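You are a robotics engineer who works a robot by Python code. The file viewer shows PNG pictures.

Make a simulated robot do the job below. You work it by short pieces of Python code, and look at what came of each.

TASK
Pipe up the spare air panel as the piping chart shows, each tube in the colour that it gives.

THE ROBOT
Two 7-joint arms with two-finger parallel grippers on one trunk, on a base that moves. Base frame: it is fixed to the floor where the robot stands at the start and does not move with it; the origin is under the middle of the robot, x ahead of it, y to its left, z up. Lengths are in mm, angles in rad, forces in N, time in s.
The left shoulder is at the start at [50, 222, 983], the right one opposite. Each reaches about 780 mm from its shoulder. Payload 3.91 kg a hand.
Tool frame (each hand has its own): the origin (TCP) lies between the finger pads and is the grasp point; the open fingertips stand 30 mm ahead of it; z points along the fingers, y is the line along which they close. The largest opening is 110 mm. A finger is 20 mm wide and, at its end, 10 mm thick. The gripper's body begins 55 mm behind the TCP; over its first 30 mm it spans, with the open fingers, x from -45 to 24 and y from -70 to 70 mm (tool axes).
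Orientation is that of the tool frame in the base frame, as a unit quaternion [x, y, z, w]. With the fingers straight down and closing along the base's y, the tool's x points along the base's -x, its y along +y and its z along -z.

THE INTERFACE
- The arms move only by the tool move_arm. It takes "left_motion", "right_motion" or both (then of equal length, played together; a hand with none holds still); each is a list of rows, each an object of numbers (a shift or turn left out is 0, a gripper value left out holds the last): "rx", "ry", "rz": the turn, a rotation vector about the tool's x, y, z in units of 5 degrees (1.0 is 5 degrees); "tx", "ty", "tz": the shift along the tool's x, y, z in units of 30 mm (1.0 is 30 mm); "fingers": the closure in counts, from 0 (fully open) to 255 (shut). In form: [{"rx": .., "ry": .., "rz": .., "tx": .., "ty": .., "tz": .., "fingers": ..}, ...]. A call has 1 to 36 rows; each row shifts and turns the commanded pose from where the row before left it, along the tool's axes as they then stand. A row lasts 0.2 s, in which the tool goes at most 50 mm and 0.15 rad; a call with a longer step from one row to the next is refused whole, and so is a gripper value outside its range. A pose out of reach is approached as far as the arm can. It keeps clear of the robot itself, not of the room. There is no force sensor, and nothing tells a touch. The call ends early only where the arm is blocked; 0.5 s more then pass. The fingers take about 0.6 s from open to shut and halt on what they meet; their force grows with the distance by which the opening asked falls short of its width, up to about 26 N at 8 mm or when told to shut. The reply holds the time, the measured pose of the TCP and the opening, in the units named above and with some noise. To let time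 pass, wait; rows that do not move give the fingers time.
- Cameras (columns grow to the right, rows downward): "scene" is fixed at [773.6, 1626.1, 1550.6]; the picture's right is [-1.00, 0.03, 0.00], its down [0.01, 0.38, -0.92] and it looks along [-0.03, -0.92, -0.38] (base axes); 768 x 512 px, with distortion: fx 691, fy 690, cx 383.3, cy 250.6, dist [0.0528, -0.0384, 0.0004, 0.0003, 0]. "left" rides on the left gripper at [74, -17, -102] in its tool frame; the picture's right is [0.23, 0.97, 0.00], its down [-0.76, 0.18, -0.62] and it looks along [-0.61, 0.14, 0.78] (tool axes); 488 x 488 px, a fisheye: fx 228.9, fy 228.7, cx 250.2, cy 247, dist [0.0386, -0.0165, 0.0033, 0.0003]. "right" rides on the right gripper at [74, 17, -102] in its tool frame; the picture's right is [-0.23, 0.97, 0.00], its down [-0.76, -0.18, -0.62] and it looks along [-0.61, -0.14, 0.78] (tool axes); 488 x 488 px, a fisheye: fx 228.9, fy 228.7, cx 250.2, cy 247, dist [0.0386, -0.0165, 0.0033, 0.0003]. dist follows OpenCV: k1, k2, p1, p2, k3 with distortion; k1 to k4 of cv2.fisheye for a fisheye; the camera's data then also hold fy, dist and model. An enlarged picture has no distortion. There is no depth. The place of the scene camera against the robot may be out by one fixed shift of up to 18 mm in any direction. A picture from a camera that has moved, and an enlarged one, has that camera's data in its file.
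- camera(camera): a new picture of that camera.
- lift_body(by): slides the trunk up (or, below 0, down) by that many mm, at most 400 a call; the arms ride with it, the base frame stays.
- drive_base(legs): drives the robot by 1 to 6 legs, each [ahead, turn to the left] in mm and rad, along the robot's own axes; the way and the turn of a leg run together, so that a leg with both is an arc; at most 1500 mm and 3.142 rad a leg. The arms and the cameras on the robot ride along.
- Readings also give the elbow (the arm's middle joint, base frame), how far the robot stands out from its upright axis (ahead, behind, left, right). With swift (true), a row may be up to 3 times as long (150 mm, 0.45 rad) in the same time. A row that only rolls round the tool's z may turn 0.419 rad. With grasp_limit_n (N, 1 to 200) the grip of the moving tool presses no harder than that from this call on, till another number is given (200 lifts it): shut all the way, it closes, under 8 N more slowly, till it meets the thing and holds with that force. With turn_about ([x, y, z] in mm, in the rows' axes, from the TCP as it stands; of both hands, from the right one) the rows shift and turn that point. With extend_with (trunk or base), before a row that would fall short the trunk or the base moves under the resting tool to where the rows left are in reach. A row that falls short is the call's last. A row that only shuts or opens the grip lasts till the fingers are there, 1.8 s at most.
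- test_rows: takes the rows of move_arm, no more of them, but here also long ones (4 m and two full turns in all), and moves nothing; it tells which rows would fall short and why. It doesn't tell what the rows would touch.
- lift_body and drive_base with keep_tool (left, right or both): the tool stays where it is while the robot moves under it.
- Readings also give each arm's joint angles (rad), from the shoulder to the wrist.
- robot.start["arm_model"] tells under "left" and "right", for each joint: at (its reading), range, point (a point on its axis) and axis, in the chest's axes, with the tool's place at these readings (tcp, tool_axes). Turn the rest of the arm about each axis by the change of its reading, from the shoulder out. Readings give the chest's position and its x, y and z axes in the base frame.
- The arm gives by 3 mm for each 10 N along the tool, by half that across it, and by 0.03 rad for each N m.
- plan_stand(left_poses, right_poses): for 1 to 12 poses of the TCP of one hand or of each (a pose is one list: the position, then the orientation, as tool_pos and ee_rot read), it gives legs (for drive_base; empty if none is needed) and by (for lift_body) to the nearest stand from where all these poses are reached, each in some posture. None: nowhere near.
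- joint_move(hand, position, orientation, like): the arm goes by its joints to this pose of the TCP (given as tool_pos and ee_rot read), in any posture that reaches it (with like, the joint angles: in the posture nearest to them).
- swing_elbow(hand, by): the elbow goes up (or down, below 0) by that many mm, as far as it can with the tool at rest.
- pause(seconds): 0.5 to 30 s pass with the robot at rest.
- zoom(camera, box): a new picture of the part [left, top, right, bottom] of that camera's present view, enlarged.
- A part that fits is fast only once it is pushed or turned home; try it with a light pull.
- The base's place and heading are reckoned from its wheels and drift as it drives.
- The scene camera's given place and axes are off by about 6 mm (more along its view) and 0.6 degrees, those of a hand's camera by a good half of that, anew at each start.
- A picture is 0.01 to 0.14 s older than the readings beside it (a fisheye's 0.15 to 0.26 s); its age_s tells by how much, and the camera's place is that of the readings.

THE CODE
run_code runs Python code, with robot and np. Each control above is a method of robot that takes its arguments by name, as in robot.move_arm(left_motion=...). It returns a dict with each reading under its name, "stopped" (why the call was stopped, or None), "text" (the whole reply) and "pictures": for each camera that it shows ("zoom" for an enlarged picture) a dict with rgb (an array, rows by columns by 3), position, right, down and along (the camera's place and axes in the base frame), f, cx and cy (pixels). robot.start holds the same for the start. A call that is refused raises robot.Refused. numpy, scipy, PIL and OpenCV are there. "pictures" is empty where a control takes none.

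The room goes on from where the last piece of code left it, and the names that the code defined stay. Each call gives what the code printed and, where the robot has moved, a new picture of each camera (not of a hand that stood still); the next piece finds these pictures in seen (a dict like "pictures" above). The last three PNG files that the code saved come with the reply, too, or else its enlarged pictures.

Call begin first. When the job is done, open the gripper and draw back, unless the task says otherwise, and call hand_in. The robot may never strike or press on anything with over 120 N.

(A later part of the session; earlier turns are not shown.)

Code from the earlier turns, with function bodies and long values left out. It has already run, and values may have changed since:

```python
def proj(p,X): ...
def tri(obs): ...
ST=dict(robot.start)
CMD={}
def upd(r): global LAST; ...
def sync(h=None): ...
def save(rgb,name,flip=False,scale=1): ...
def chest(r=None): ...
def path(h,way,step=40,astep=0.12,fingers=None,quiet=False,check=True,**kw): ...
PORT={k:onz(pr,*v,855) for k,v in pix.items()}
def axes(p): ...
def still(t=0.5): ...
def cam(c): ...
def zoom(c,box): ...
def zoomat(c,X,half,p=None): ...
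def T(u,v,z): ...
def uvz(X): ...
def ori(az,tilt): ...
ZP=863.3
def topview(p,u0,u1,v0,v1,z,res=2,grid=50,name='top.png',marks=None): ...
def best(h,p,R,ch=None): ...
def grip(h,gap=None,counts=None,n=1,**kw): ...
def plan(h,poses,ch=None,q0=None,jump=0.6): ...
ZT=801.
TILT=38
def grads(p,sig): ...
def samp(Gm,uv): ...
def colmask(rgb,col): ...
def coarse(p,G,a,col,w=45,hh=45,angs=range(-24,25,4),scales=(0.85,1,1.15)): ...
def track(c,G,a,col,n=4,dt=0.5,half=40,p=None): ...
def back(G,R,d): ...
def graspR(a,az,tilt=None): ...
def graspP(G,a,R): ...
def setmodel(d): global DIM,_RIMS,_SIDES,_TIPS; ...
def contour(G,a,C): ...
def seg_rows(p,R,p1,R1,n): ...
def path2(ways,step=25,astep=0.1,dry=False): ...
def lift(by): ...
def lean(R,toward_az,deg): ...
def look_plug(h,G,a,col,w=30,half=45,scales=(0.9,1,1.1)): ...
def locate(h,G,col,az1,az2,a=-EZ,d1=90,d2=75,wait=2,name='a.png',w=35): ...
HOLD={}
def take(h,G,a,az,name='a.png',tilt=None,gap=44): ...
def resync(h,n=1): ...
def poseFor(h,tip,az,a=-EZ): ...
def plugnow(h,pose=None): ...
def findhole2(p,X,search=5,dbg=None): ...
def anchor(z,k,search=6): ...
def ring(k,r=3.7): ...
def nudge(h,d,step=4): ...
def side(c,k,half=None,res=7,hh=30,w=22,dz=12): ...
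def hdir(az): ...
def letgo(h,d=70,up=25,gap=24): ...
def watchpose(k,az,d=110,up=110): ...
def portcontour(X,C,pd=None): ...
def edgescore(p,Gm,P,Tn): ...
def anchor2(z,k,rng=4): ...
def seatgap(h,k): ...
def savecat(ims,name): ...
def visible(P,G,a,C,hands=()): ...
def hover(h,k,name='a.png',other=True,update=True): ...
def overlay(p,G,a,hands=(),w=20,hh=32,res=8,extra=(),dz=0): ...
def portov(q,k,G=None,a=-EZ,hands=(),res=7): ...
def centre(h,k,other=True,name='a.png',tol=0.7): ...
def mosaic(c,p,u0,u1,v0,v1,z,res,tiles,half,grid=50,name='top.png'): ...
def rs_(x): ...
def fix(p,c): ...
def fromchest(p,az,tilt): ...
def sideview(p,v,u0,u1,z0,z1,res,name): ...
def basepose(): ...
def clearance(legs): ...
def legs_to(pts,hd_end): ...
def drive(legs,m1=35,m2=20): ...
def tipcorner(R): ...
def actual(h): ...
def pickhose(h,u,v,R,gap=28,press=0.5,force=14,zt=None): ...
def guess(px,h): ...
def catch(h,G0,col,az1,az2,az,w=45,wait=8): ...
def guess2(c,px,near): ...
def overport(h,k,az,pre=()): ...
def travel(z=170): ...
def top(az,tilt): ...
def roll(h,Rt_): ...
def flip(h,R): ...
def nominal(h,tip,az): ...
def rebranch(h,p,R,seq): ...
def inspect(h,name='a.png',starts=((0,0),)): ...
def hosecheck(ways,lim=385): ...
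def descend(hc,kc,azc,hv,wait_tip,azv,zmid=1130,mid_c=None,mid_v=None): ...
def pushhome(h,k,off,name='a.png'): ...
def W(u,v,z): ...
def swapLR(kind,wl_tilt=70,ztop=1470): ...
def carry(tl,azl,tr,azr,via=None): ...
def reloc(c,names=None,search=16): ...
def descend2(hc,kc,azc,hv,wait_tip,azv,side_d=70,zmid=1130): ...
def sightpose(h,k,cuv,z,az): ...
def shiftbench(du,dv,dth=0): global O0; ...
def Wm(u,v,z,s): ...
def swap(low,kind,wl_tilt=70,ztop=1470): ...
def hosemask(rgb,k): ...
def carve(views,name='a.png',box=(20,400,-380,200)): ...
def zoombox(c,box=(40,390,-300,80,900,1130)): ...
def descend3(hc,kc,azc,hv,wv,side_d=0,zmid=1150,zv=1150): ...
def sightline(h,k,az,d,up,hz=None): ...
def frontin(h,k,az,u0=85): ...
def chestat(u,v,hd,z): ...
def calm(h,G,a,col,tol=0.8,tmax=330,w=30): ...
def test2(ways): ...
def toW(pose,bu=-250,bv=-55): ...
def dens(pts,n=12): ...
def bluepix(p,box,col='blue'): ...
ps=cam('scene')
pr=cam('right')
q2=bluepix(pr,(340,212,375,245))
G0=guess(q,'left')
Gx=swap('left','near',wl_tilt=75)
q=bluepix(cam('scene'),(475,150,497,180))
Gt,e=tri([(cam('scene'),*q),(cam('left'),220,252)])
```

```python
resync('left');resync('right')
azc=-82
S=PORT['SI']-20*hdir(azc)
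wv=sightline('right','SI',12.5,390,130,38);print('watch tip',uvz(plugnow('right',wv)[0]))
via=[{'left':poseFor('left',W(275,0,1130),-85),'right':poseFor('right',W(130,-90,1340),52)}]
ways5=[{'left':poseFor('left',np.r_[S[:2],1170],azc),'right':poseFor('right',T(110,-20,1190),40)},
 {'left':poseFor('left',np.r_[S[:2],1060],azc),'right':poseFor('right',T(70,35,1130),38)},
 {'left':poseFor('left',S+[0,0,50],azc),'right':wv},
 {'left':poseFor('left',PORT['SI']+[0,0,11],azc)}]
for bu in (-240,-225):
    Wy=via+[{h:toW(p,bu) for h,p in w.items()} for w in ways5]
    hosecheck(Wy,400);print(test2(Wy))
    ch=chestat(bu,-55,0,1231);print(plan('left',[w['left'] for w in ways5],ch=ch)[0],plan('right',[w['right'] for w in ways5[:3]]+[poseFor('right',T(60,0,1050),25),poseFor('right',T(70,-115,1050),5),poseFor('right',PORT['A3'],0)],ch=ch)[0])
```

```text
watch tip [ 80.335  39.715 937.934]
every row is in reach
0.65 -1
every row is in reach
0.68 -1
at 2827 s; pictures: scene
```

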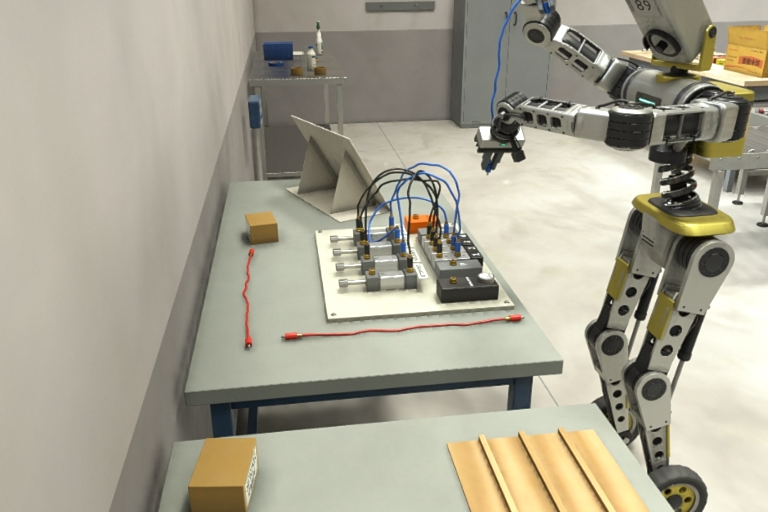

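```python
ps_=[w['right'] for w in ways5[:3]]+[poseFor('right',T(70,0,1050),30),poseFor('right',T(70,-115,1050),5),poseFor('right',T(80,-115,1050),20),poseFor('right',T(85,-115,930),10),poseFor('right',PORT['A3'],0),poseFor('right',PORT['A3'],10)]
for bu in (-240,-270,-290):
    ch=chestat(bu,-55,0,1231)
    print(bu,plan('left',[w['left'] for w in ways5],ch=ch)[0],[(lambda b:None if b is None else float(b[0]))(best('right',*p,ch)) for p in ps_])
```

```text
-240 0.65 [0.32, 0.28, 0.36, 0.14, None, None, 0.04, 0.28, 0.24]
-270 0.56 [0.41, 0.35, 0.43, 0.21, 0.0, None, 0.11, 0.35, 0.31]
-290 -1 [0.47, 0.4, 0.48, 0.26, 0.06, 0.04, 0.17, 0.4, 0.37]
at 2827 s; pictures: none, as the robot has not moved
```

```python
Wy=via+[{h:toW(p,-258) for h,p in ways5[0].items()}]
path2(Wy,step=18);still(1)
drive([[float(-258-basepose()[0]),0]]);resync('left');resync('right')
save(zoom('scene',[280,0,580,200])['rgb'],'b.png')
p=cam('right');topview(p,60,400,-360,160,ZP,res=2,name='a.png',marks=PORT.values())
p=cam('left');topview(p,60,400,-360,160,ZP,res=2,name='c.png',marks=PORT.values())
```

```text
left at [ 551.7  119.6 1212.2] err [ 2.166  1.639 -0.348] [-0.03  0.19 -0.16] gap 13.8 q [1.761, 0.433, -1.422, 0.792, 2.112, -1.517, -1.012] cz 1225.9
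right at [ 322.6  -26.2 1231.9] err [-1.139 -2.006 -0.648] [-0.13  0.09  0.12] gap 13.6 q [1.873, 0.442, -1.258, 2.149, 1.464, -1.464, 1.087] cz 1225.9
clearance (219, 107, (-258, -54, np.float64(0.9)))
base [-249.9  -54.3    0.6]
at 2840 s; pictures: scene, right, left, b.png, a.png, c.png
```

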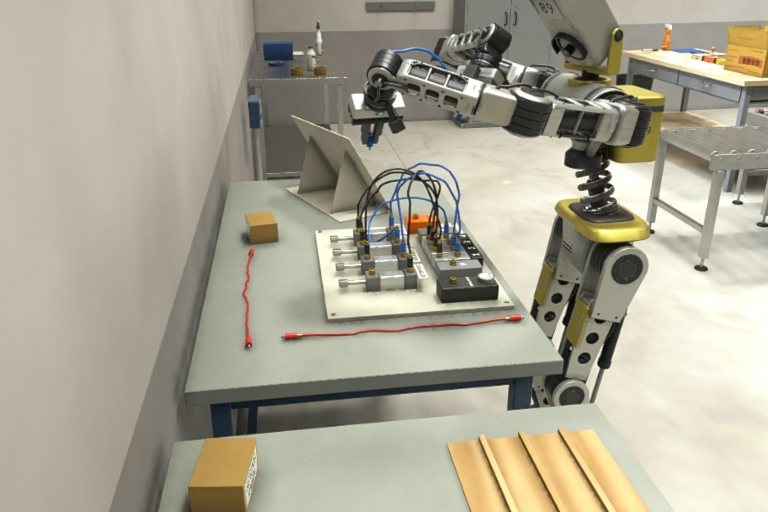

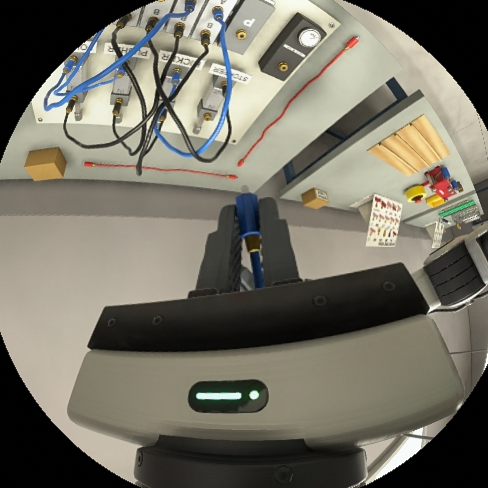

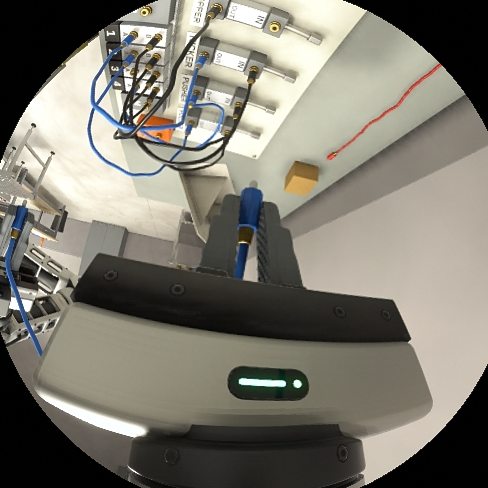

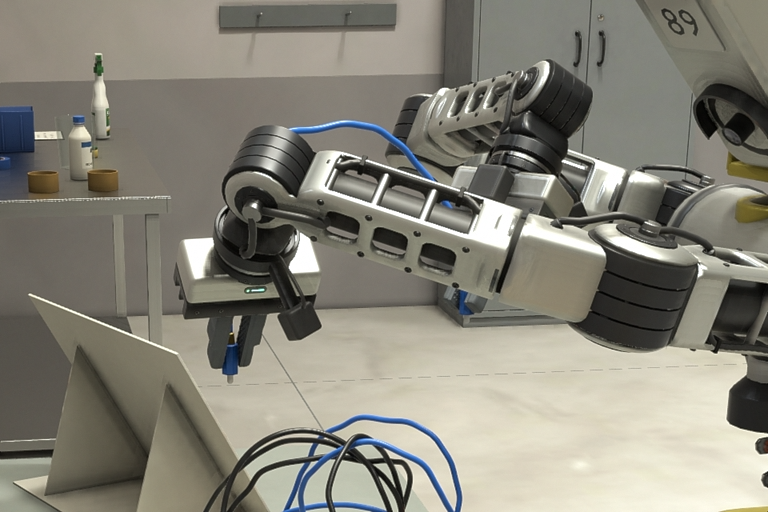

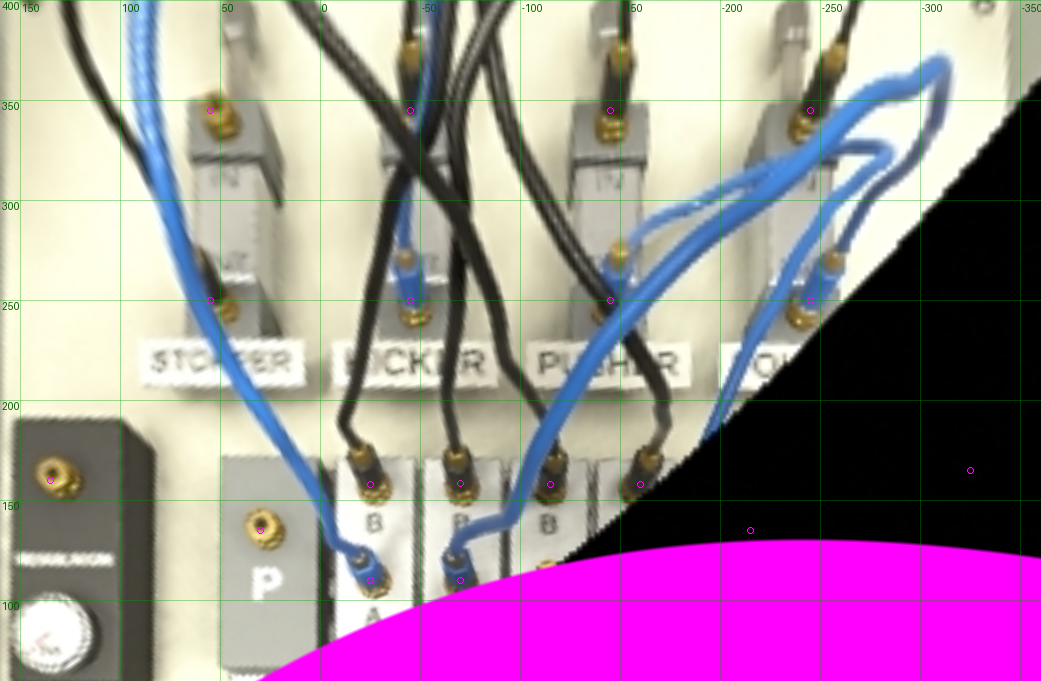

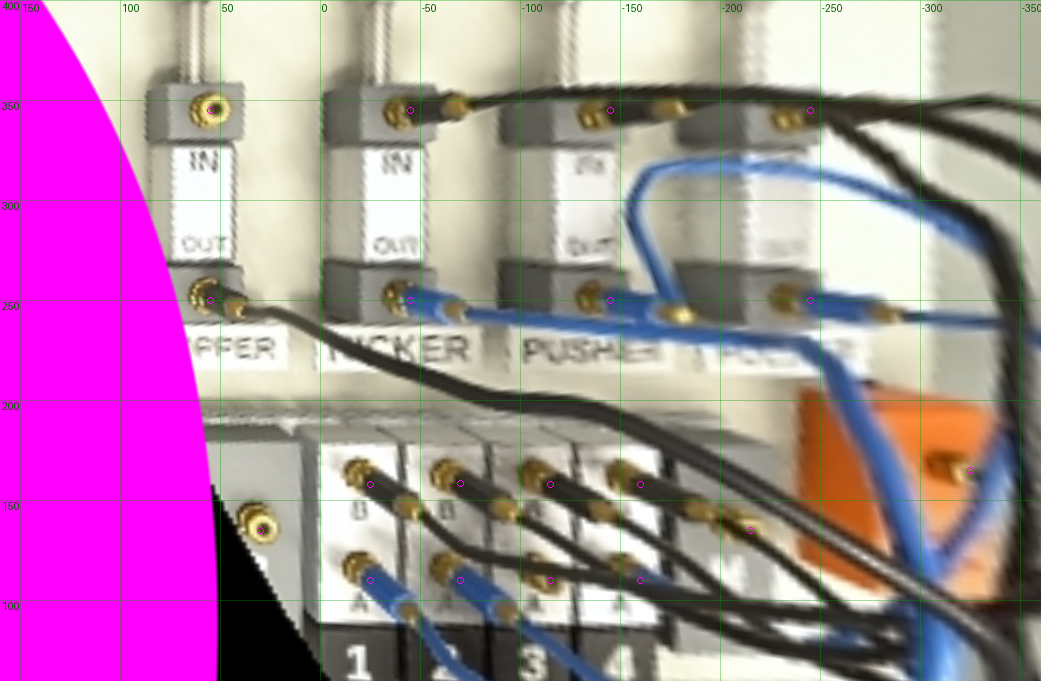

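```python
shiftbench(1,-2)
S=PORT['SI']-20*hdir(azc);wv=sightline('right','SI',12.5,390,130,38)
ways5=[{'left':poseFor('left',np.r_[S[:2],1060],azc),'right':poseFor('right',T(72,38,1130),38)},
 {'left':poseFor('left',S+[0,0,50],azc),'right':wv}]
path2(ways5,step=15);path('left',[poseFor('left',PORT['SI']+[0,0,30],azc),poseFor('left',PORT['SI']+[0,0,11],azc)],step=10,quiet=True);still(1)
save(zoom('scene',[300,100,570,300])['rgb'],'a.png')
hover('left','SI','b.png',update=False)
```

```text
left at [773.1 144.5 956.5] err [0.575 0.383 0.652] [-0.09 -0.18  0.05] gap 13.8 q [1.269, 0.485, -1.419, 0.901, 1.983, -1.115, -1.229] cz 1234.7
right at [508.5  56.7 958.2] err [-1.73  -1.587 -0.282] [-0.11 -0.01  0.26] gap 13.6 q [1.421, 0.148, -1.937, 2.14, 0.545, -1.281, 1.588] cz 1234.7
SI tip [-2.18 -0.7  10.26] lean [-0.7 -0.9] in tool [ 2.4 -0.1 25. ] 37.3 shifts [2.5, 1.2] port [6.3, 7.2] fit 7.5
at 2849 s; pictures: scene, right, left, a.png, b.png
```

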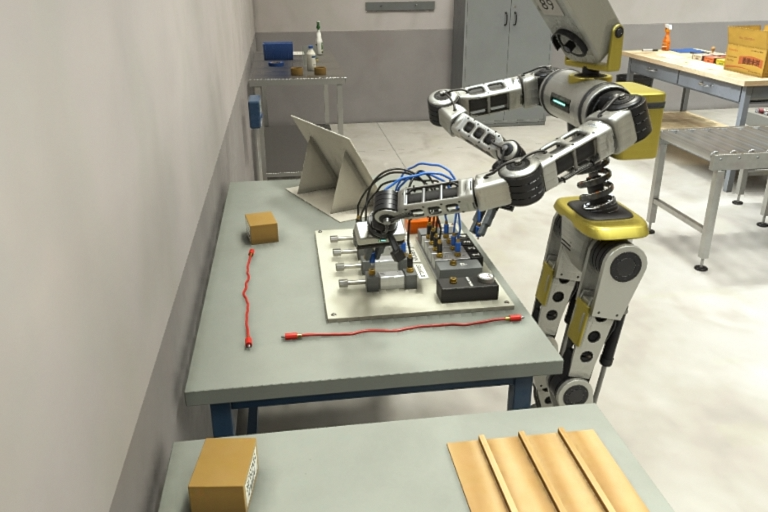

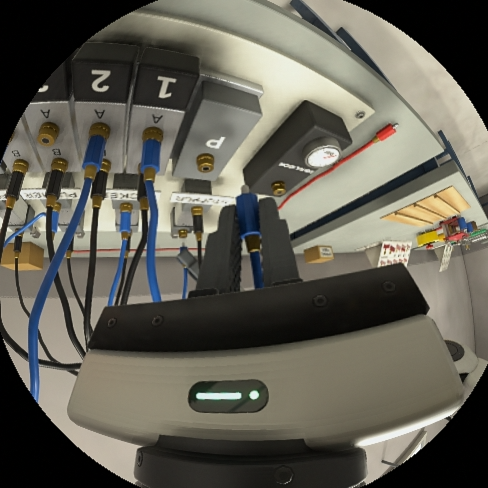

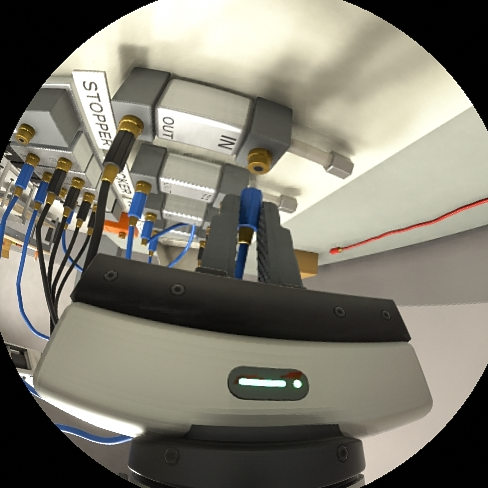

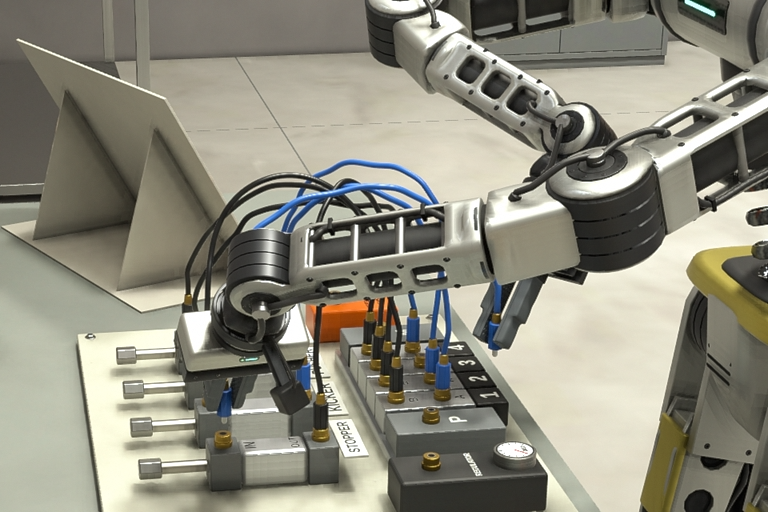

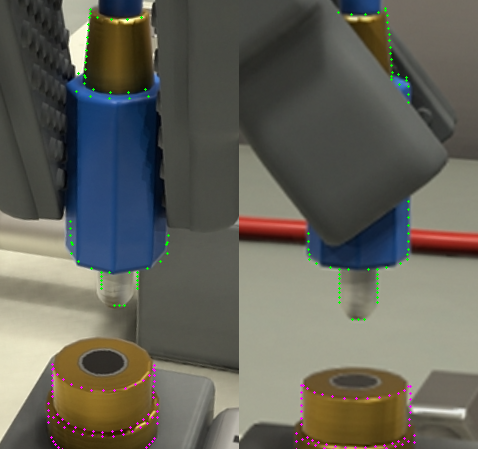

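```python
off=centre('left','SI');print(off)
```

```text
SI tip [-2.13 -0.7  10.25] lean [-0.7 -0.9] in tool [ 2.4 -0.1 25. ] 37.3 shifts [2.5, 1.2] port [6.3, 7.3] fit 7.5
SI tip [0.09 1.17 5.84] lean [ 0.2 -0.4] in tool [ 2.6  0.3 24.9] 37.5 shifts [1.6, 1.2] port [6.5, 7.4] fit 7.7
SI tip [0.04 0.04 3.69] lean [ 0.3 -0.8] in tool [ 2.7  0.2 24.4] 37.3 shifts [3.1, 1.1] port [6.5, 7.2] fit 7.7
[0.03  0.049 3.686]
at 2851 s; pictures: scene, left, a.png
```

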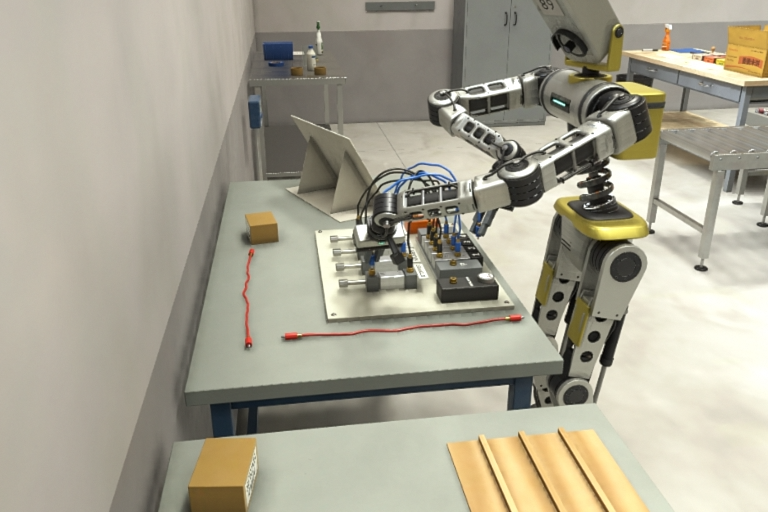

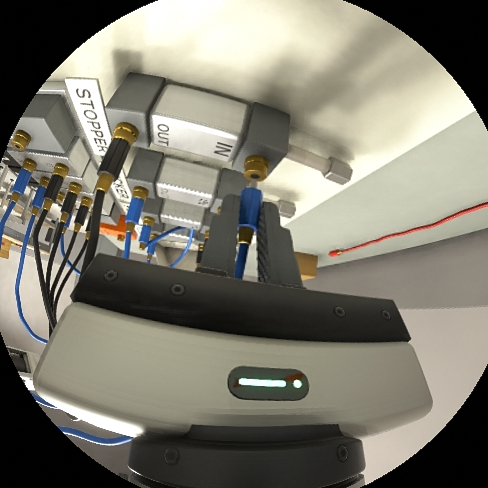

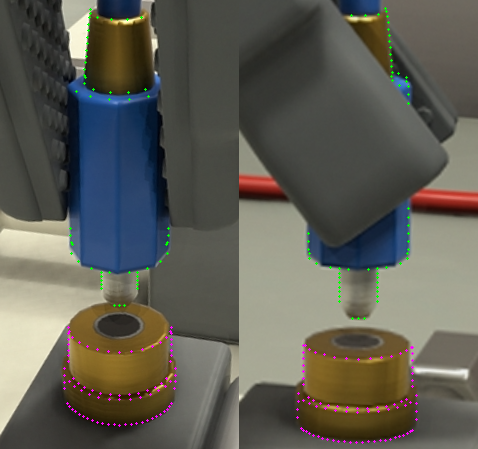

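```python
pushhome('left','SI',off,'b.png')
letgo('left',d=90,up=45)
path('left',[(T(280,230,1000),ori(-80,TILT),20),(T(190,290,1030),ori(-75,TILT),20)]);grip('left',70)
save(zoom('scene',[320,120,560,300])['rgb'],'a.png')
```

```text
SI entered: gap 6.3 lat 0.3 slip -0.1 | over 6.5: gap -0.5 slip -0.1 | pulled: gap -0.4 slip -0.1
left gap 24.6 None
left at [ 599.   329.5 1028.7] err [-1.346  1.15  -1.3  ] [-0.2  -0.27  0.19] gap 24.6 q [1.215, 1.34, -1.328, 1.611, 2.108, -1.173, -1.211] cz 1234.9
left gap 69.9 None
at 2865 s; pictures: scene, left, b.png, a.png
```

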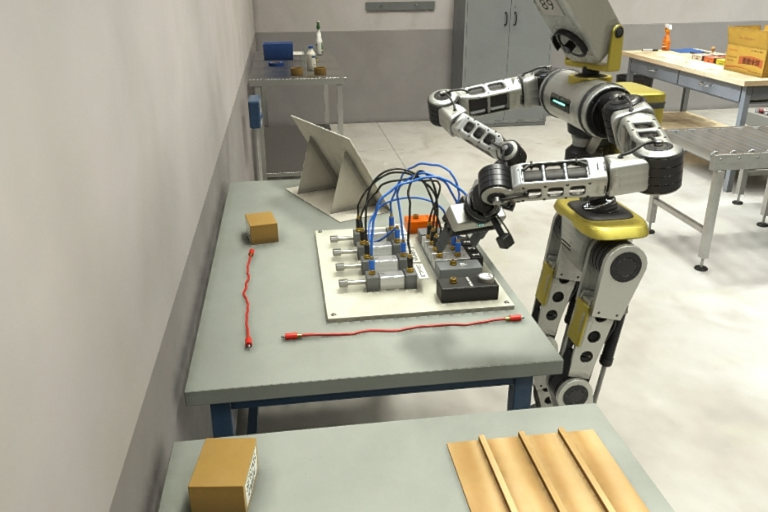

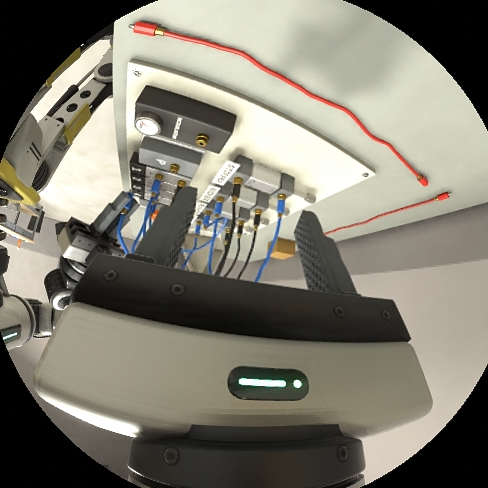

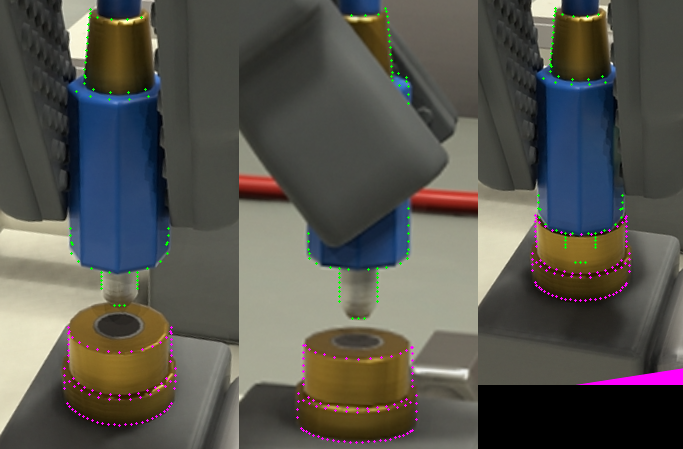

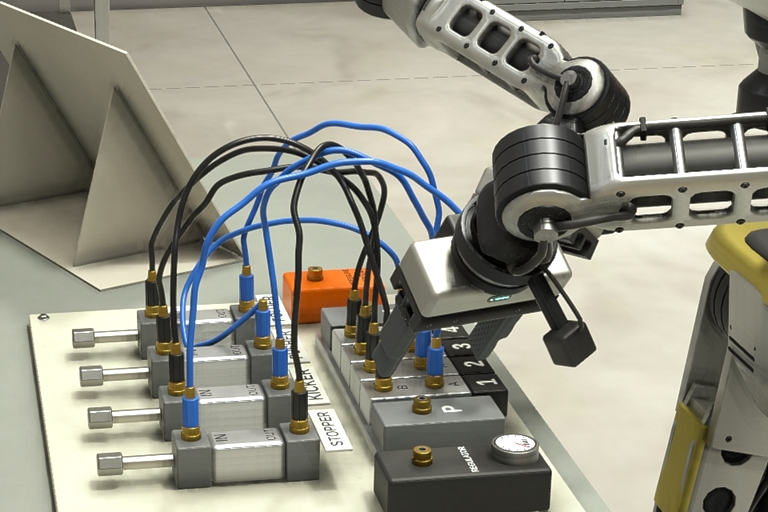

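```python
r=upd(robot.drive_base(legs=[[-70,0]],keep_tool='right'));print(r['stopped']);still(1);sync();resync('right');resync('left');print(np.round(basepose(),1),uvz(plugnow('right')[0]))
seq=[poseFor('right',T(75,30,1030),32),poseFor('right',T(75,-45,1030),18),poseFor('right',T(75,-110,1010),5),poseFor('right',T(85,-115,930),0),poseFor('right',PORT['A3'],0)]
print(plan('right',[CMD['right']]+seq,q0=ST['right_joint angles'])[0])
path('right',[p+(12,) for p in seq[:2]]);still(1)
save(zoom('scene',[320,100,560,280])['rgb'],'a.png')
```

```text
None
[-321.6  -48.2    0.4] [ 79.15   37.698 937.499]
0.17
right at [ 511.3  -21.8 1072.5] err [-0.595  0.989 -0.048] [ 0.02  0.17 -0.13] gap 13.6 q [1.698, 0.377, -1.731, 2.239, 0.923, -1.429, 1.655] cz 1235.8
at 2873 s; pictures: scene, right, left, a.png
```

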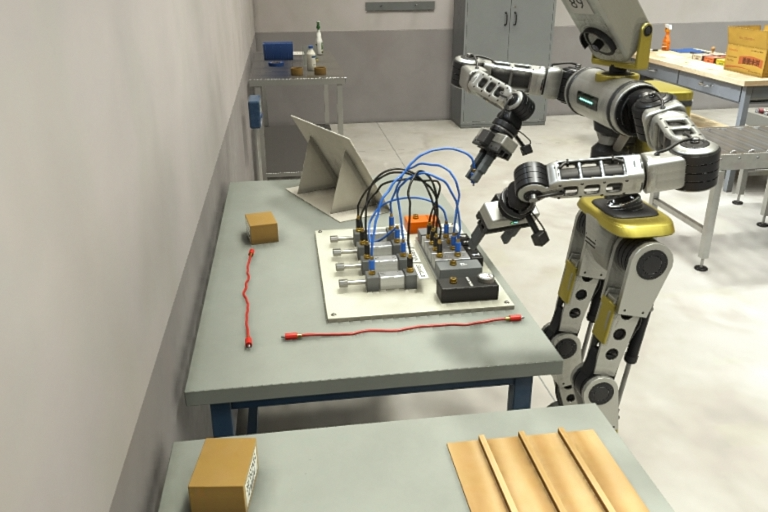

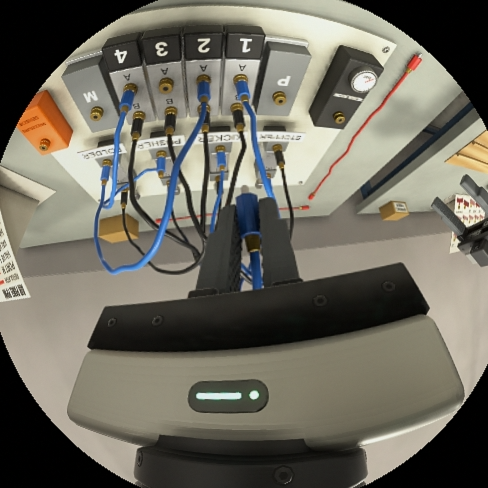

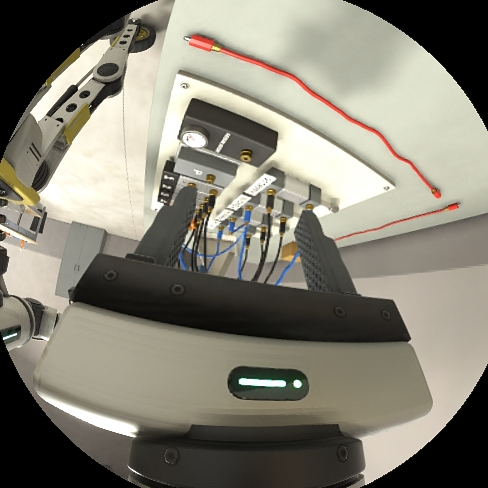

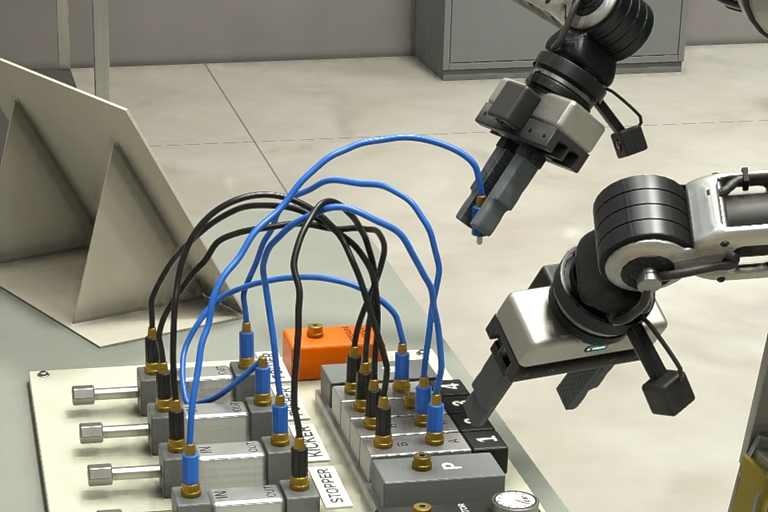

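```python
wp=sightline('left','A3',-62,330,110)
path('left',[(T(60,200,990),ori(-68,TILT),20),wp+(20,)])
path('right',[poseFor('right',T(78,-117,1010),5)+(12,),poseFor('right',T(85,-117,930),0)+(10,)]);still(1)
save(zoom('scene',[320,100,560,280])['rgb'],'a.png')
```

```text
left at [462.9 100.6 938.1] err [ 0.726  1.786 -0.382] [0.01 0.14 0.06] gap 69.9 q [0.972, 1.121, -1.508, 2.248, 0.988, -0.71, 0.122] cz 1237.4
right at [528.2 -88.9 972.7] err [-0.635  0.413  0.152] [ 0.2  -0.09  0.05] gap 13.6 q [1.491, 0.468, -1.953, 2.218, 0.607, -1.494, 1.941] cz 1237.6
at 2882 s; pictures: scene, right, left, a.png
```

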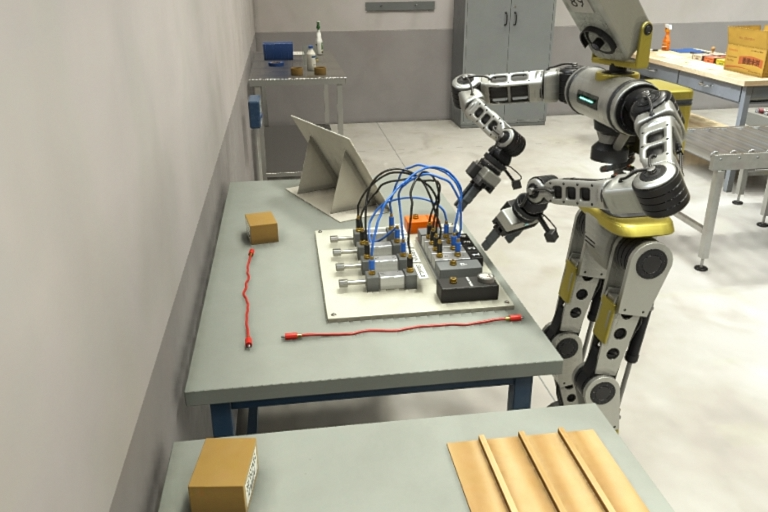

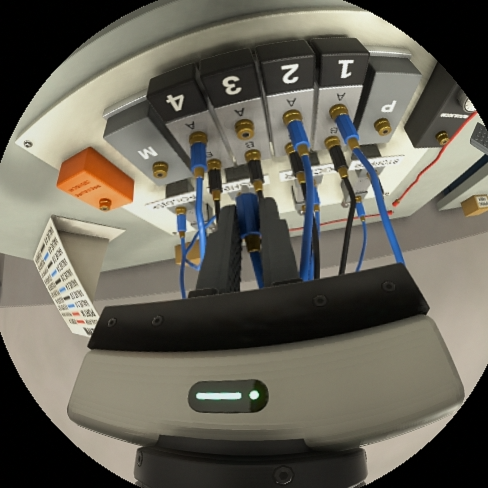

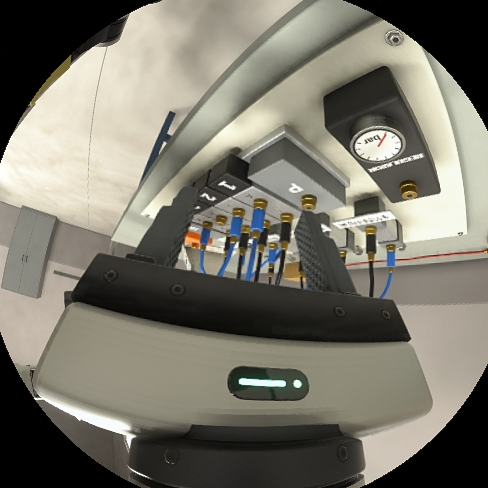

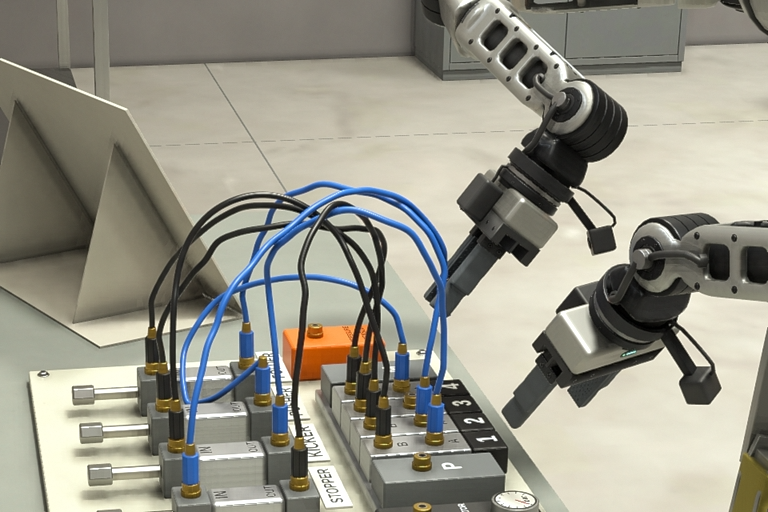

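```python
path('right',[poseFor('right',PORT['A3']+[0,0,35],0)+(8,),poseFor('right',PORT['A3']+[0,0,12],0)+(6,)],quiet=True);still(1)
save(zoom('scene',[320,100,560,280])['rgb'],'a.png')
hover('right','A3','b.png',update=False)
```

```text
A3 tip [ 0.34 -3.64 12.04] lean [-0.8  0.4] in tool [ 3.4 -0.3 23. ] 39.0 shifts [1.7, 2.0] port [6.3, 6.3] fit 6.2
at 2886 s; pictures: scene, right, a.png, b.png
```

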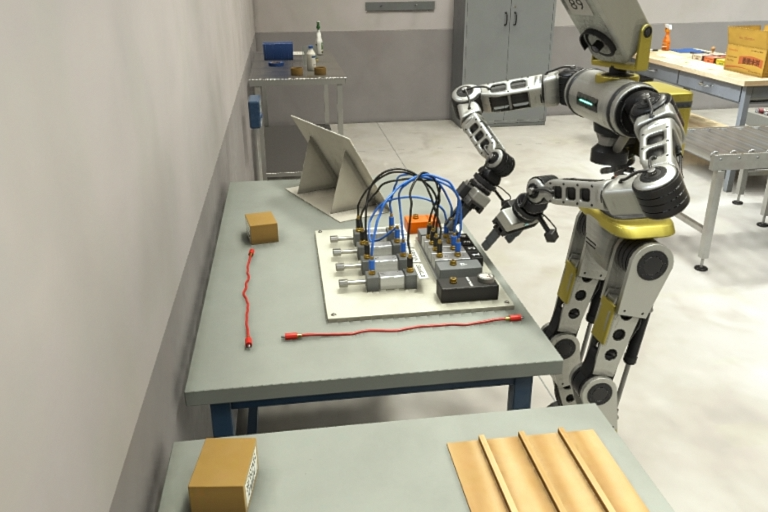

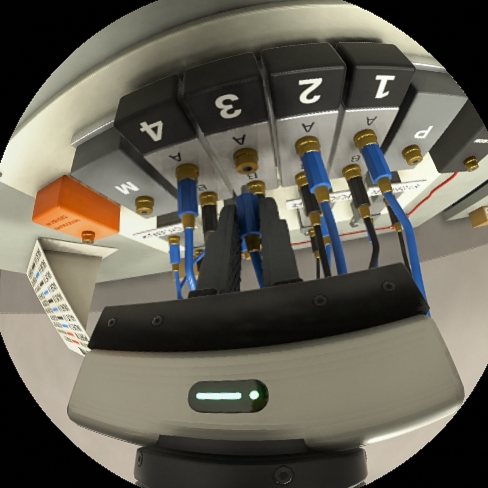

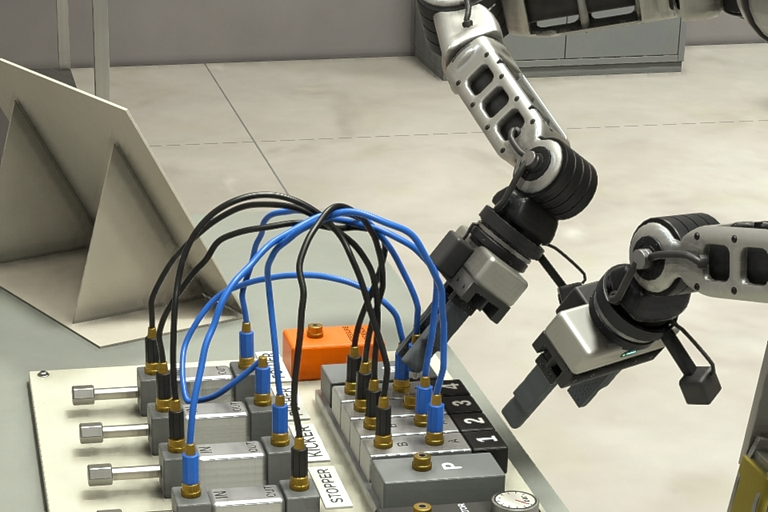

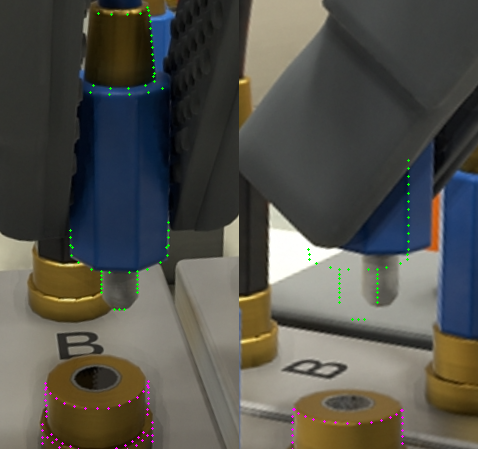

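```python
print(HOLD['right'])
HOLD['right']=(np.array([5.3,0,20.0]),HOLD['right'][1])
hover('right','A3','b.png',update=False)
```

```text
(array([ 2.463,  0.   , 24.152]), array([0.616, 0.   , 0.788]))
A3 tip [-3.4  -3.18 14.48] lean [ 0.7 -0.2] in tool [ 5.3  0.3 18.4] 37.4 shifts [1.7, 2.0] port [6.3, 6.3] fit 7.3
at 2886 s; pictures: b.png
```

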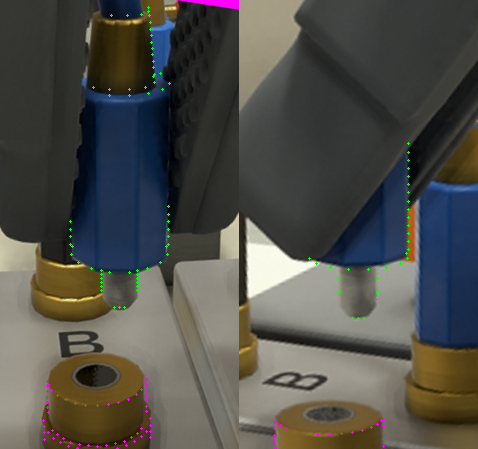

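```python
hover('right','A3','b.png',update=True)
off=centre('right','A3');print(off)
```

```text
A3 tip [-3.4  -3.18 14.52] lean [ 0.8 -0.2] in tool [ 5.3  0.4 18.3] 37.4 shifts [1.7, 2.0] port [6.3, 6.3] fit 7.3
A3 tip [-3.33 -3.2  14.43] lean [ 1.1 -0.2] in tool [ 5.4  0.4 18.4] 37.0 shifts [1.7, 2.0] port [6.3, 6.3] fit 7.3
A3 tip [-0.65  0.03  2.67] lean [0.2 0.3] in tool [ 4.8 -0.  21. ] 37.9 shifts [1.9, 2.1] port [6.1, 6.2] fit 7.7
[-0.649 -0.039  2.668]
at 2887 s; pictures: scene, right, b.png, a.png
```

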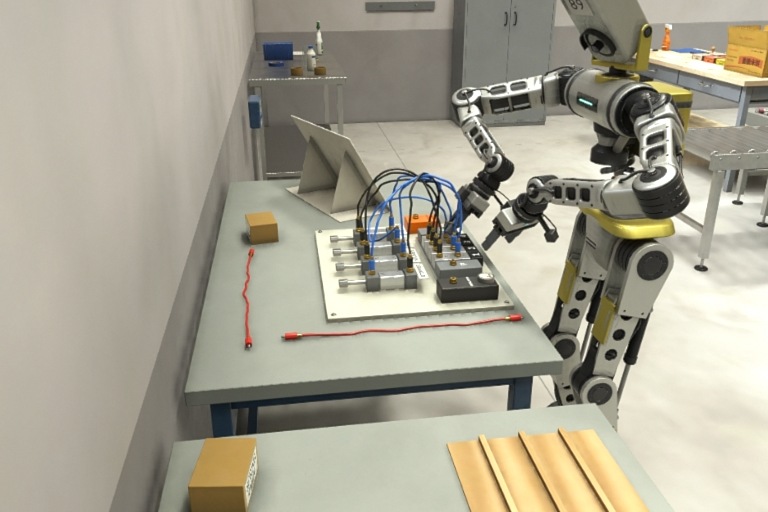

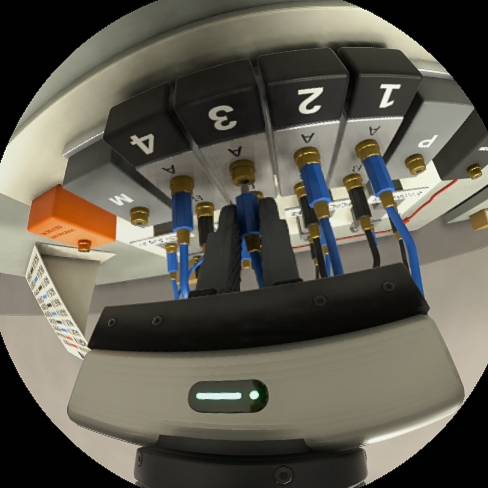

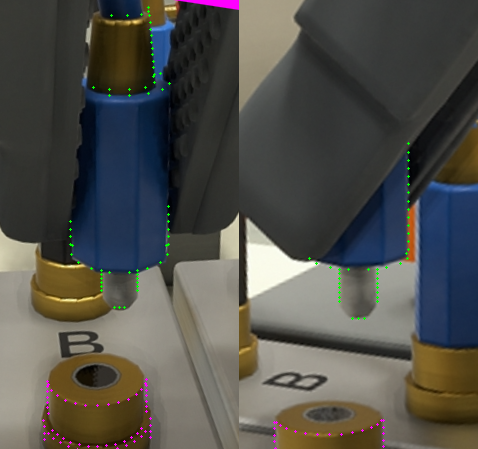

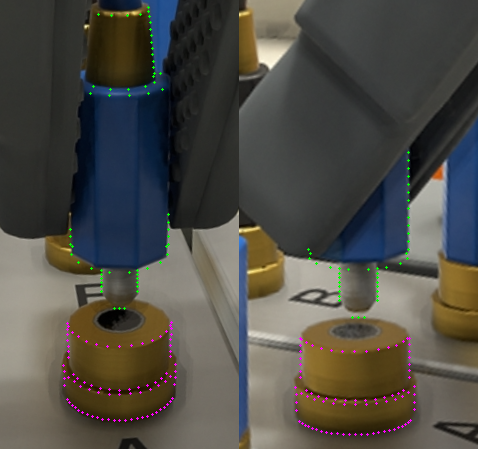

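```python
off[2]=3.4
pushhome('right','A3',off,'a.png')
save(zoomat('left',PORT['A3']+[0,0,15],26)['rgb'],'b.png')
```

```text
A3 entered: gap 6.4 lat 0.1 slip -0.6 | over 6.5: gap -0.9 slip -0.1 | pulled: gap -0.1 slip -0.5
at 2893 s; pictures: scene, right, a.png, b.png
```

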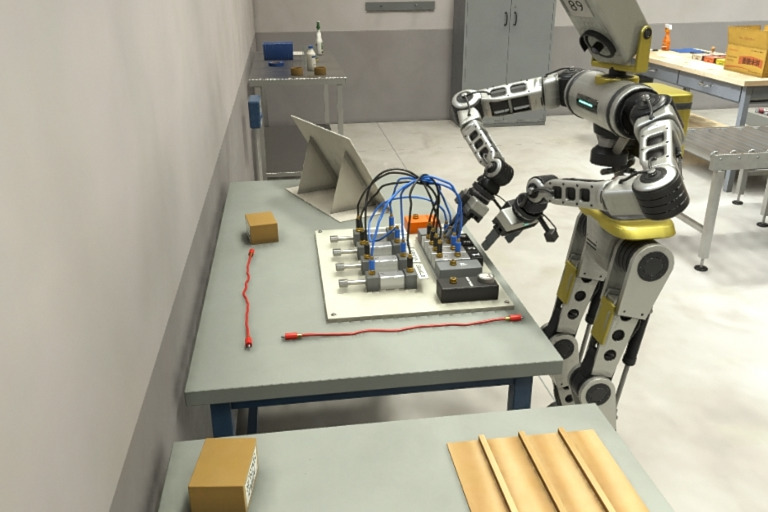

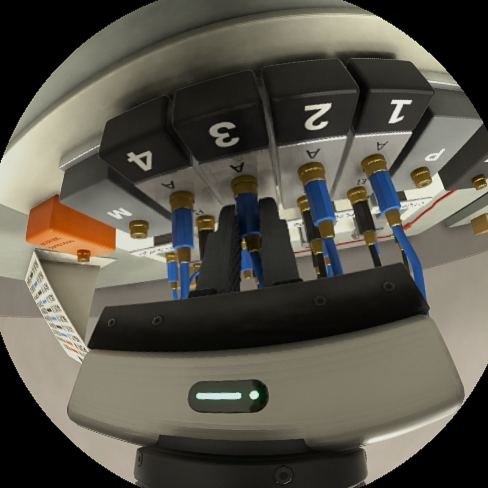

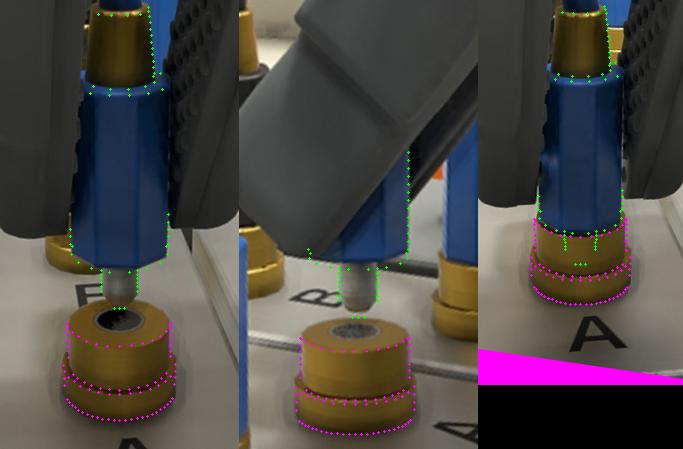

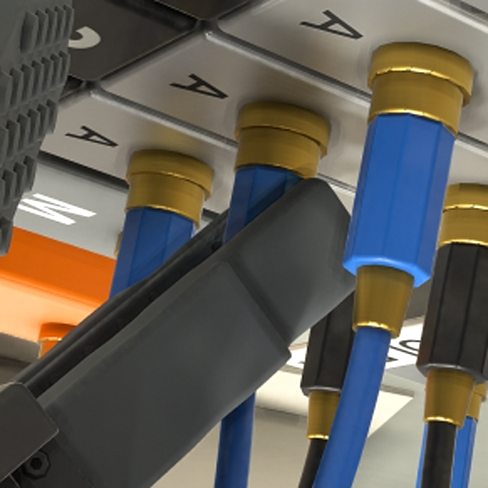

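```python
letgo('right',d=70,up=30)
drive([[-120,0]])
path2([{'left':(T(30,200,1050),ori(-45,30)),'right':(T(0,-280,1100),ori(25,TILT))}])
Rp=ori(0,0)
for bu in (-440,-360,-320):
    ch=chestat(bu,-48,0,1232)
    print(bu,plan('left',[(T(155,254,1000),Rp),(T(155,254,830),Rp),(T(200,254,1050),ori(0,10)),(T(200,254,1230),ori(0,35)),(T(180,300,1400),ori(-20,50))],ch=ch)[0])
save(zoom('scene',[330,130,510,280])['rgb'],'a.png')
```

```text
right gap 23.8 None
clearance (290, 129, (-442, -49, np.float64(0.4)))
base [-440.   -48.    -0.1]
left at [ 452.5  221.3 1049. ] err [ 1.044  0.336 -1.   ] [-0.03  0.17  0.08] gap 69.9 q [1.283, 1.187, -1.311, 1.911, 1.511, -1.077, -0.087] cz 1241.2
right at [ 477.2 -258.5 1100.6] err [1.689 0.871 0.6  ] [ 0.25 -0.   -0.06] gap 23.8 q [1.944, 1.26, -1.95, 2.231, 1.257, -0.922, 0.661] cz 1241.2
-440 -1
-360 0.58
-320 0.57
at 2901 s; pictures: scene, right, left, a.png
```

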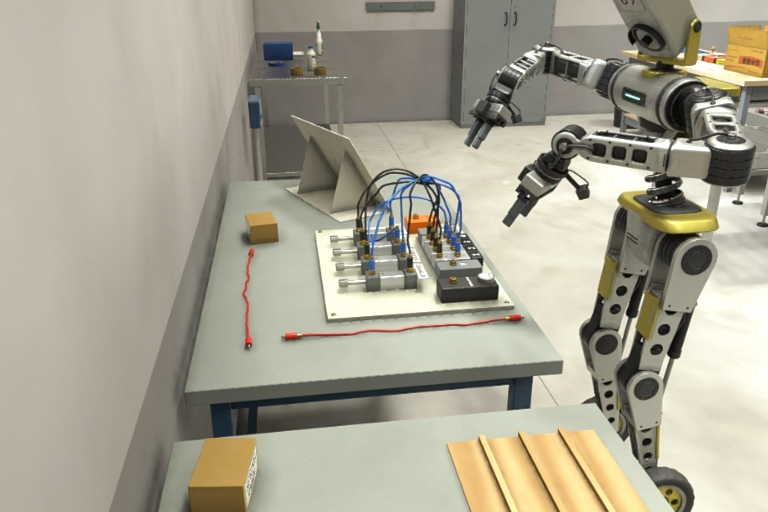

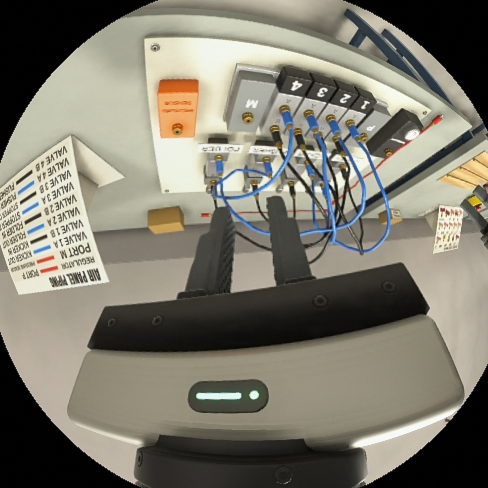

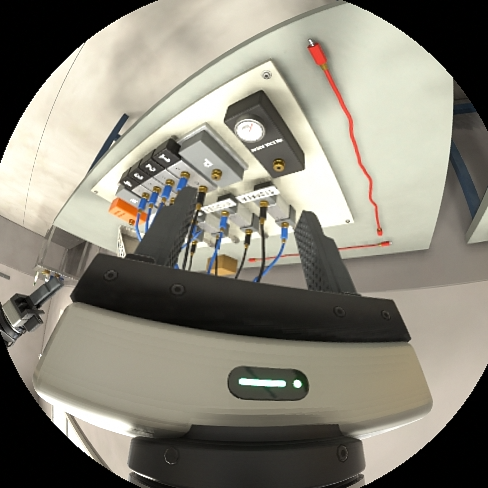

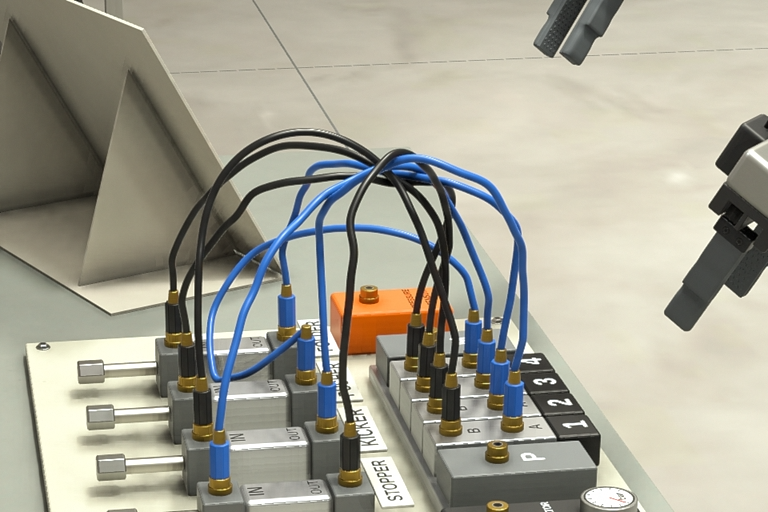

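```python
for (bu,bv,hd) in [(-195,60,-40),(-200,85,-38),(-180,70,-35),(-177,111,-35)]:
  for z in (1047,1090):
    ch=chestat(bu,bv,hd,z);o=[]
    for az,t in ((-63,40),(-58,45),(-52,47),(-48,47)):
        R=ori(az,t);Pp=T(645,151,ZT)-tipcorner(R)
        b_=best('left',Pp,R,ch);o.append(None if b_ is None else (float(b_[0]),float(b_[1][3])))
    print(bu,bv,hd,z,o)
```

```text
-195 60 -40 1047 [None, None, (0.38, 0.42), (0.55, 0.59)]
-195 60 -40 1090 [None, None, None, (0.4, 0.44)]
-200 85 -38 1047 [None, None, None, (0.43, 0.46)]
-200 85 -38 1090 [None, None, None, None]
-180 70 -35 1047 [None, None, (0.49, 0.52), (0.62, 0.65)]
-180 70 -35 1090 [None, None, (0.29, 0.33), (0.49, 0.53)]
-177 111 -35 1047 [None, None, (0.57, 0.6), (0.68, 0.71)]
-177 111 -35 1090 [None, None, (0.43, 0.46), (0.57, 0.6)]
at 2901 s; pictures: none, as the robot has not moved
```

```python
path2([{'left':(W(230,200,1250),ori(-25,50)),'right':(W(230,-310,1250),ori(25,50))}])
travel()
lift(1047-chest()[0][2])
L=legs_to([(-385,238,-1)],-35);drive(L)
L=legs_to([(-181,95,1)],-35);print(np.round(L,2),clearance(L))
```

```text
left at [ 449.7  228.4 1251.1] err [0.972 0.692 1.1  ] [ 0.25 -0.16  0.27] gap 69.9 q [1.553, 1.258, -1.038, 2.056, 1.482, -1.215, 0.398] cz 1234.1
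right at [ 507.1 -278.8 1250.7] err [1.14  0.271 0.7  ] [-0.23  0.16 -0.02] gap 23.8 q [2.159, 1.283, -1.73, 2.068, 1.574, -1.042, 0.435] cz 1234.1
clearance (154, 49, (-385, 238, np.float64(-35.0)))
base [-394.9  240.5  -33.5]
[[  0.    -0.01]
 [258.68   0.  ]
 [  0.    -0.01]] (39, 46, (-181, 95, np.float64(-35.0)))
at 2920 s; pictures: scene, right, left
```

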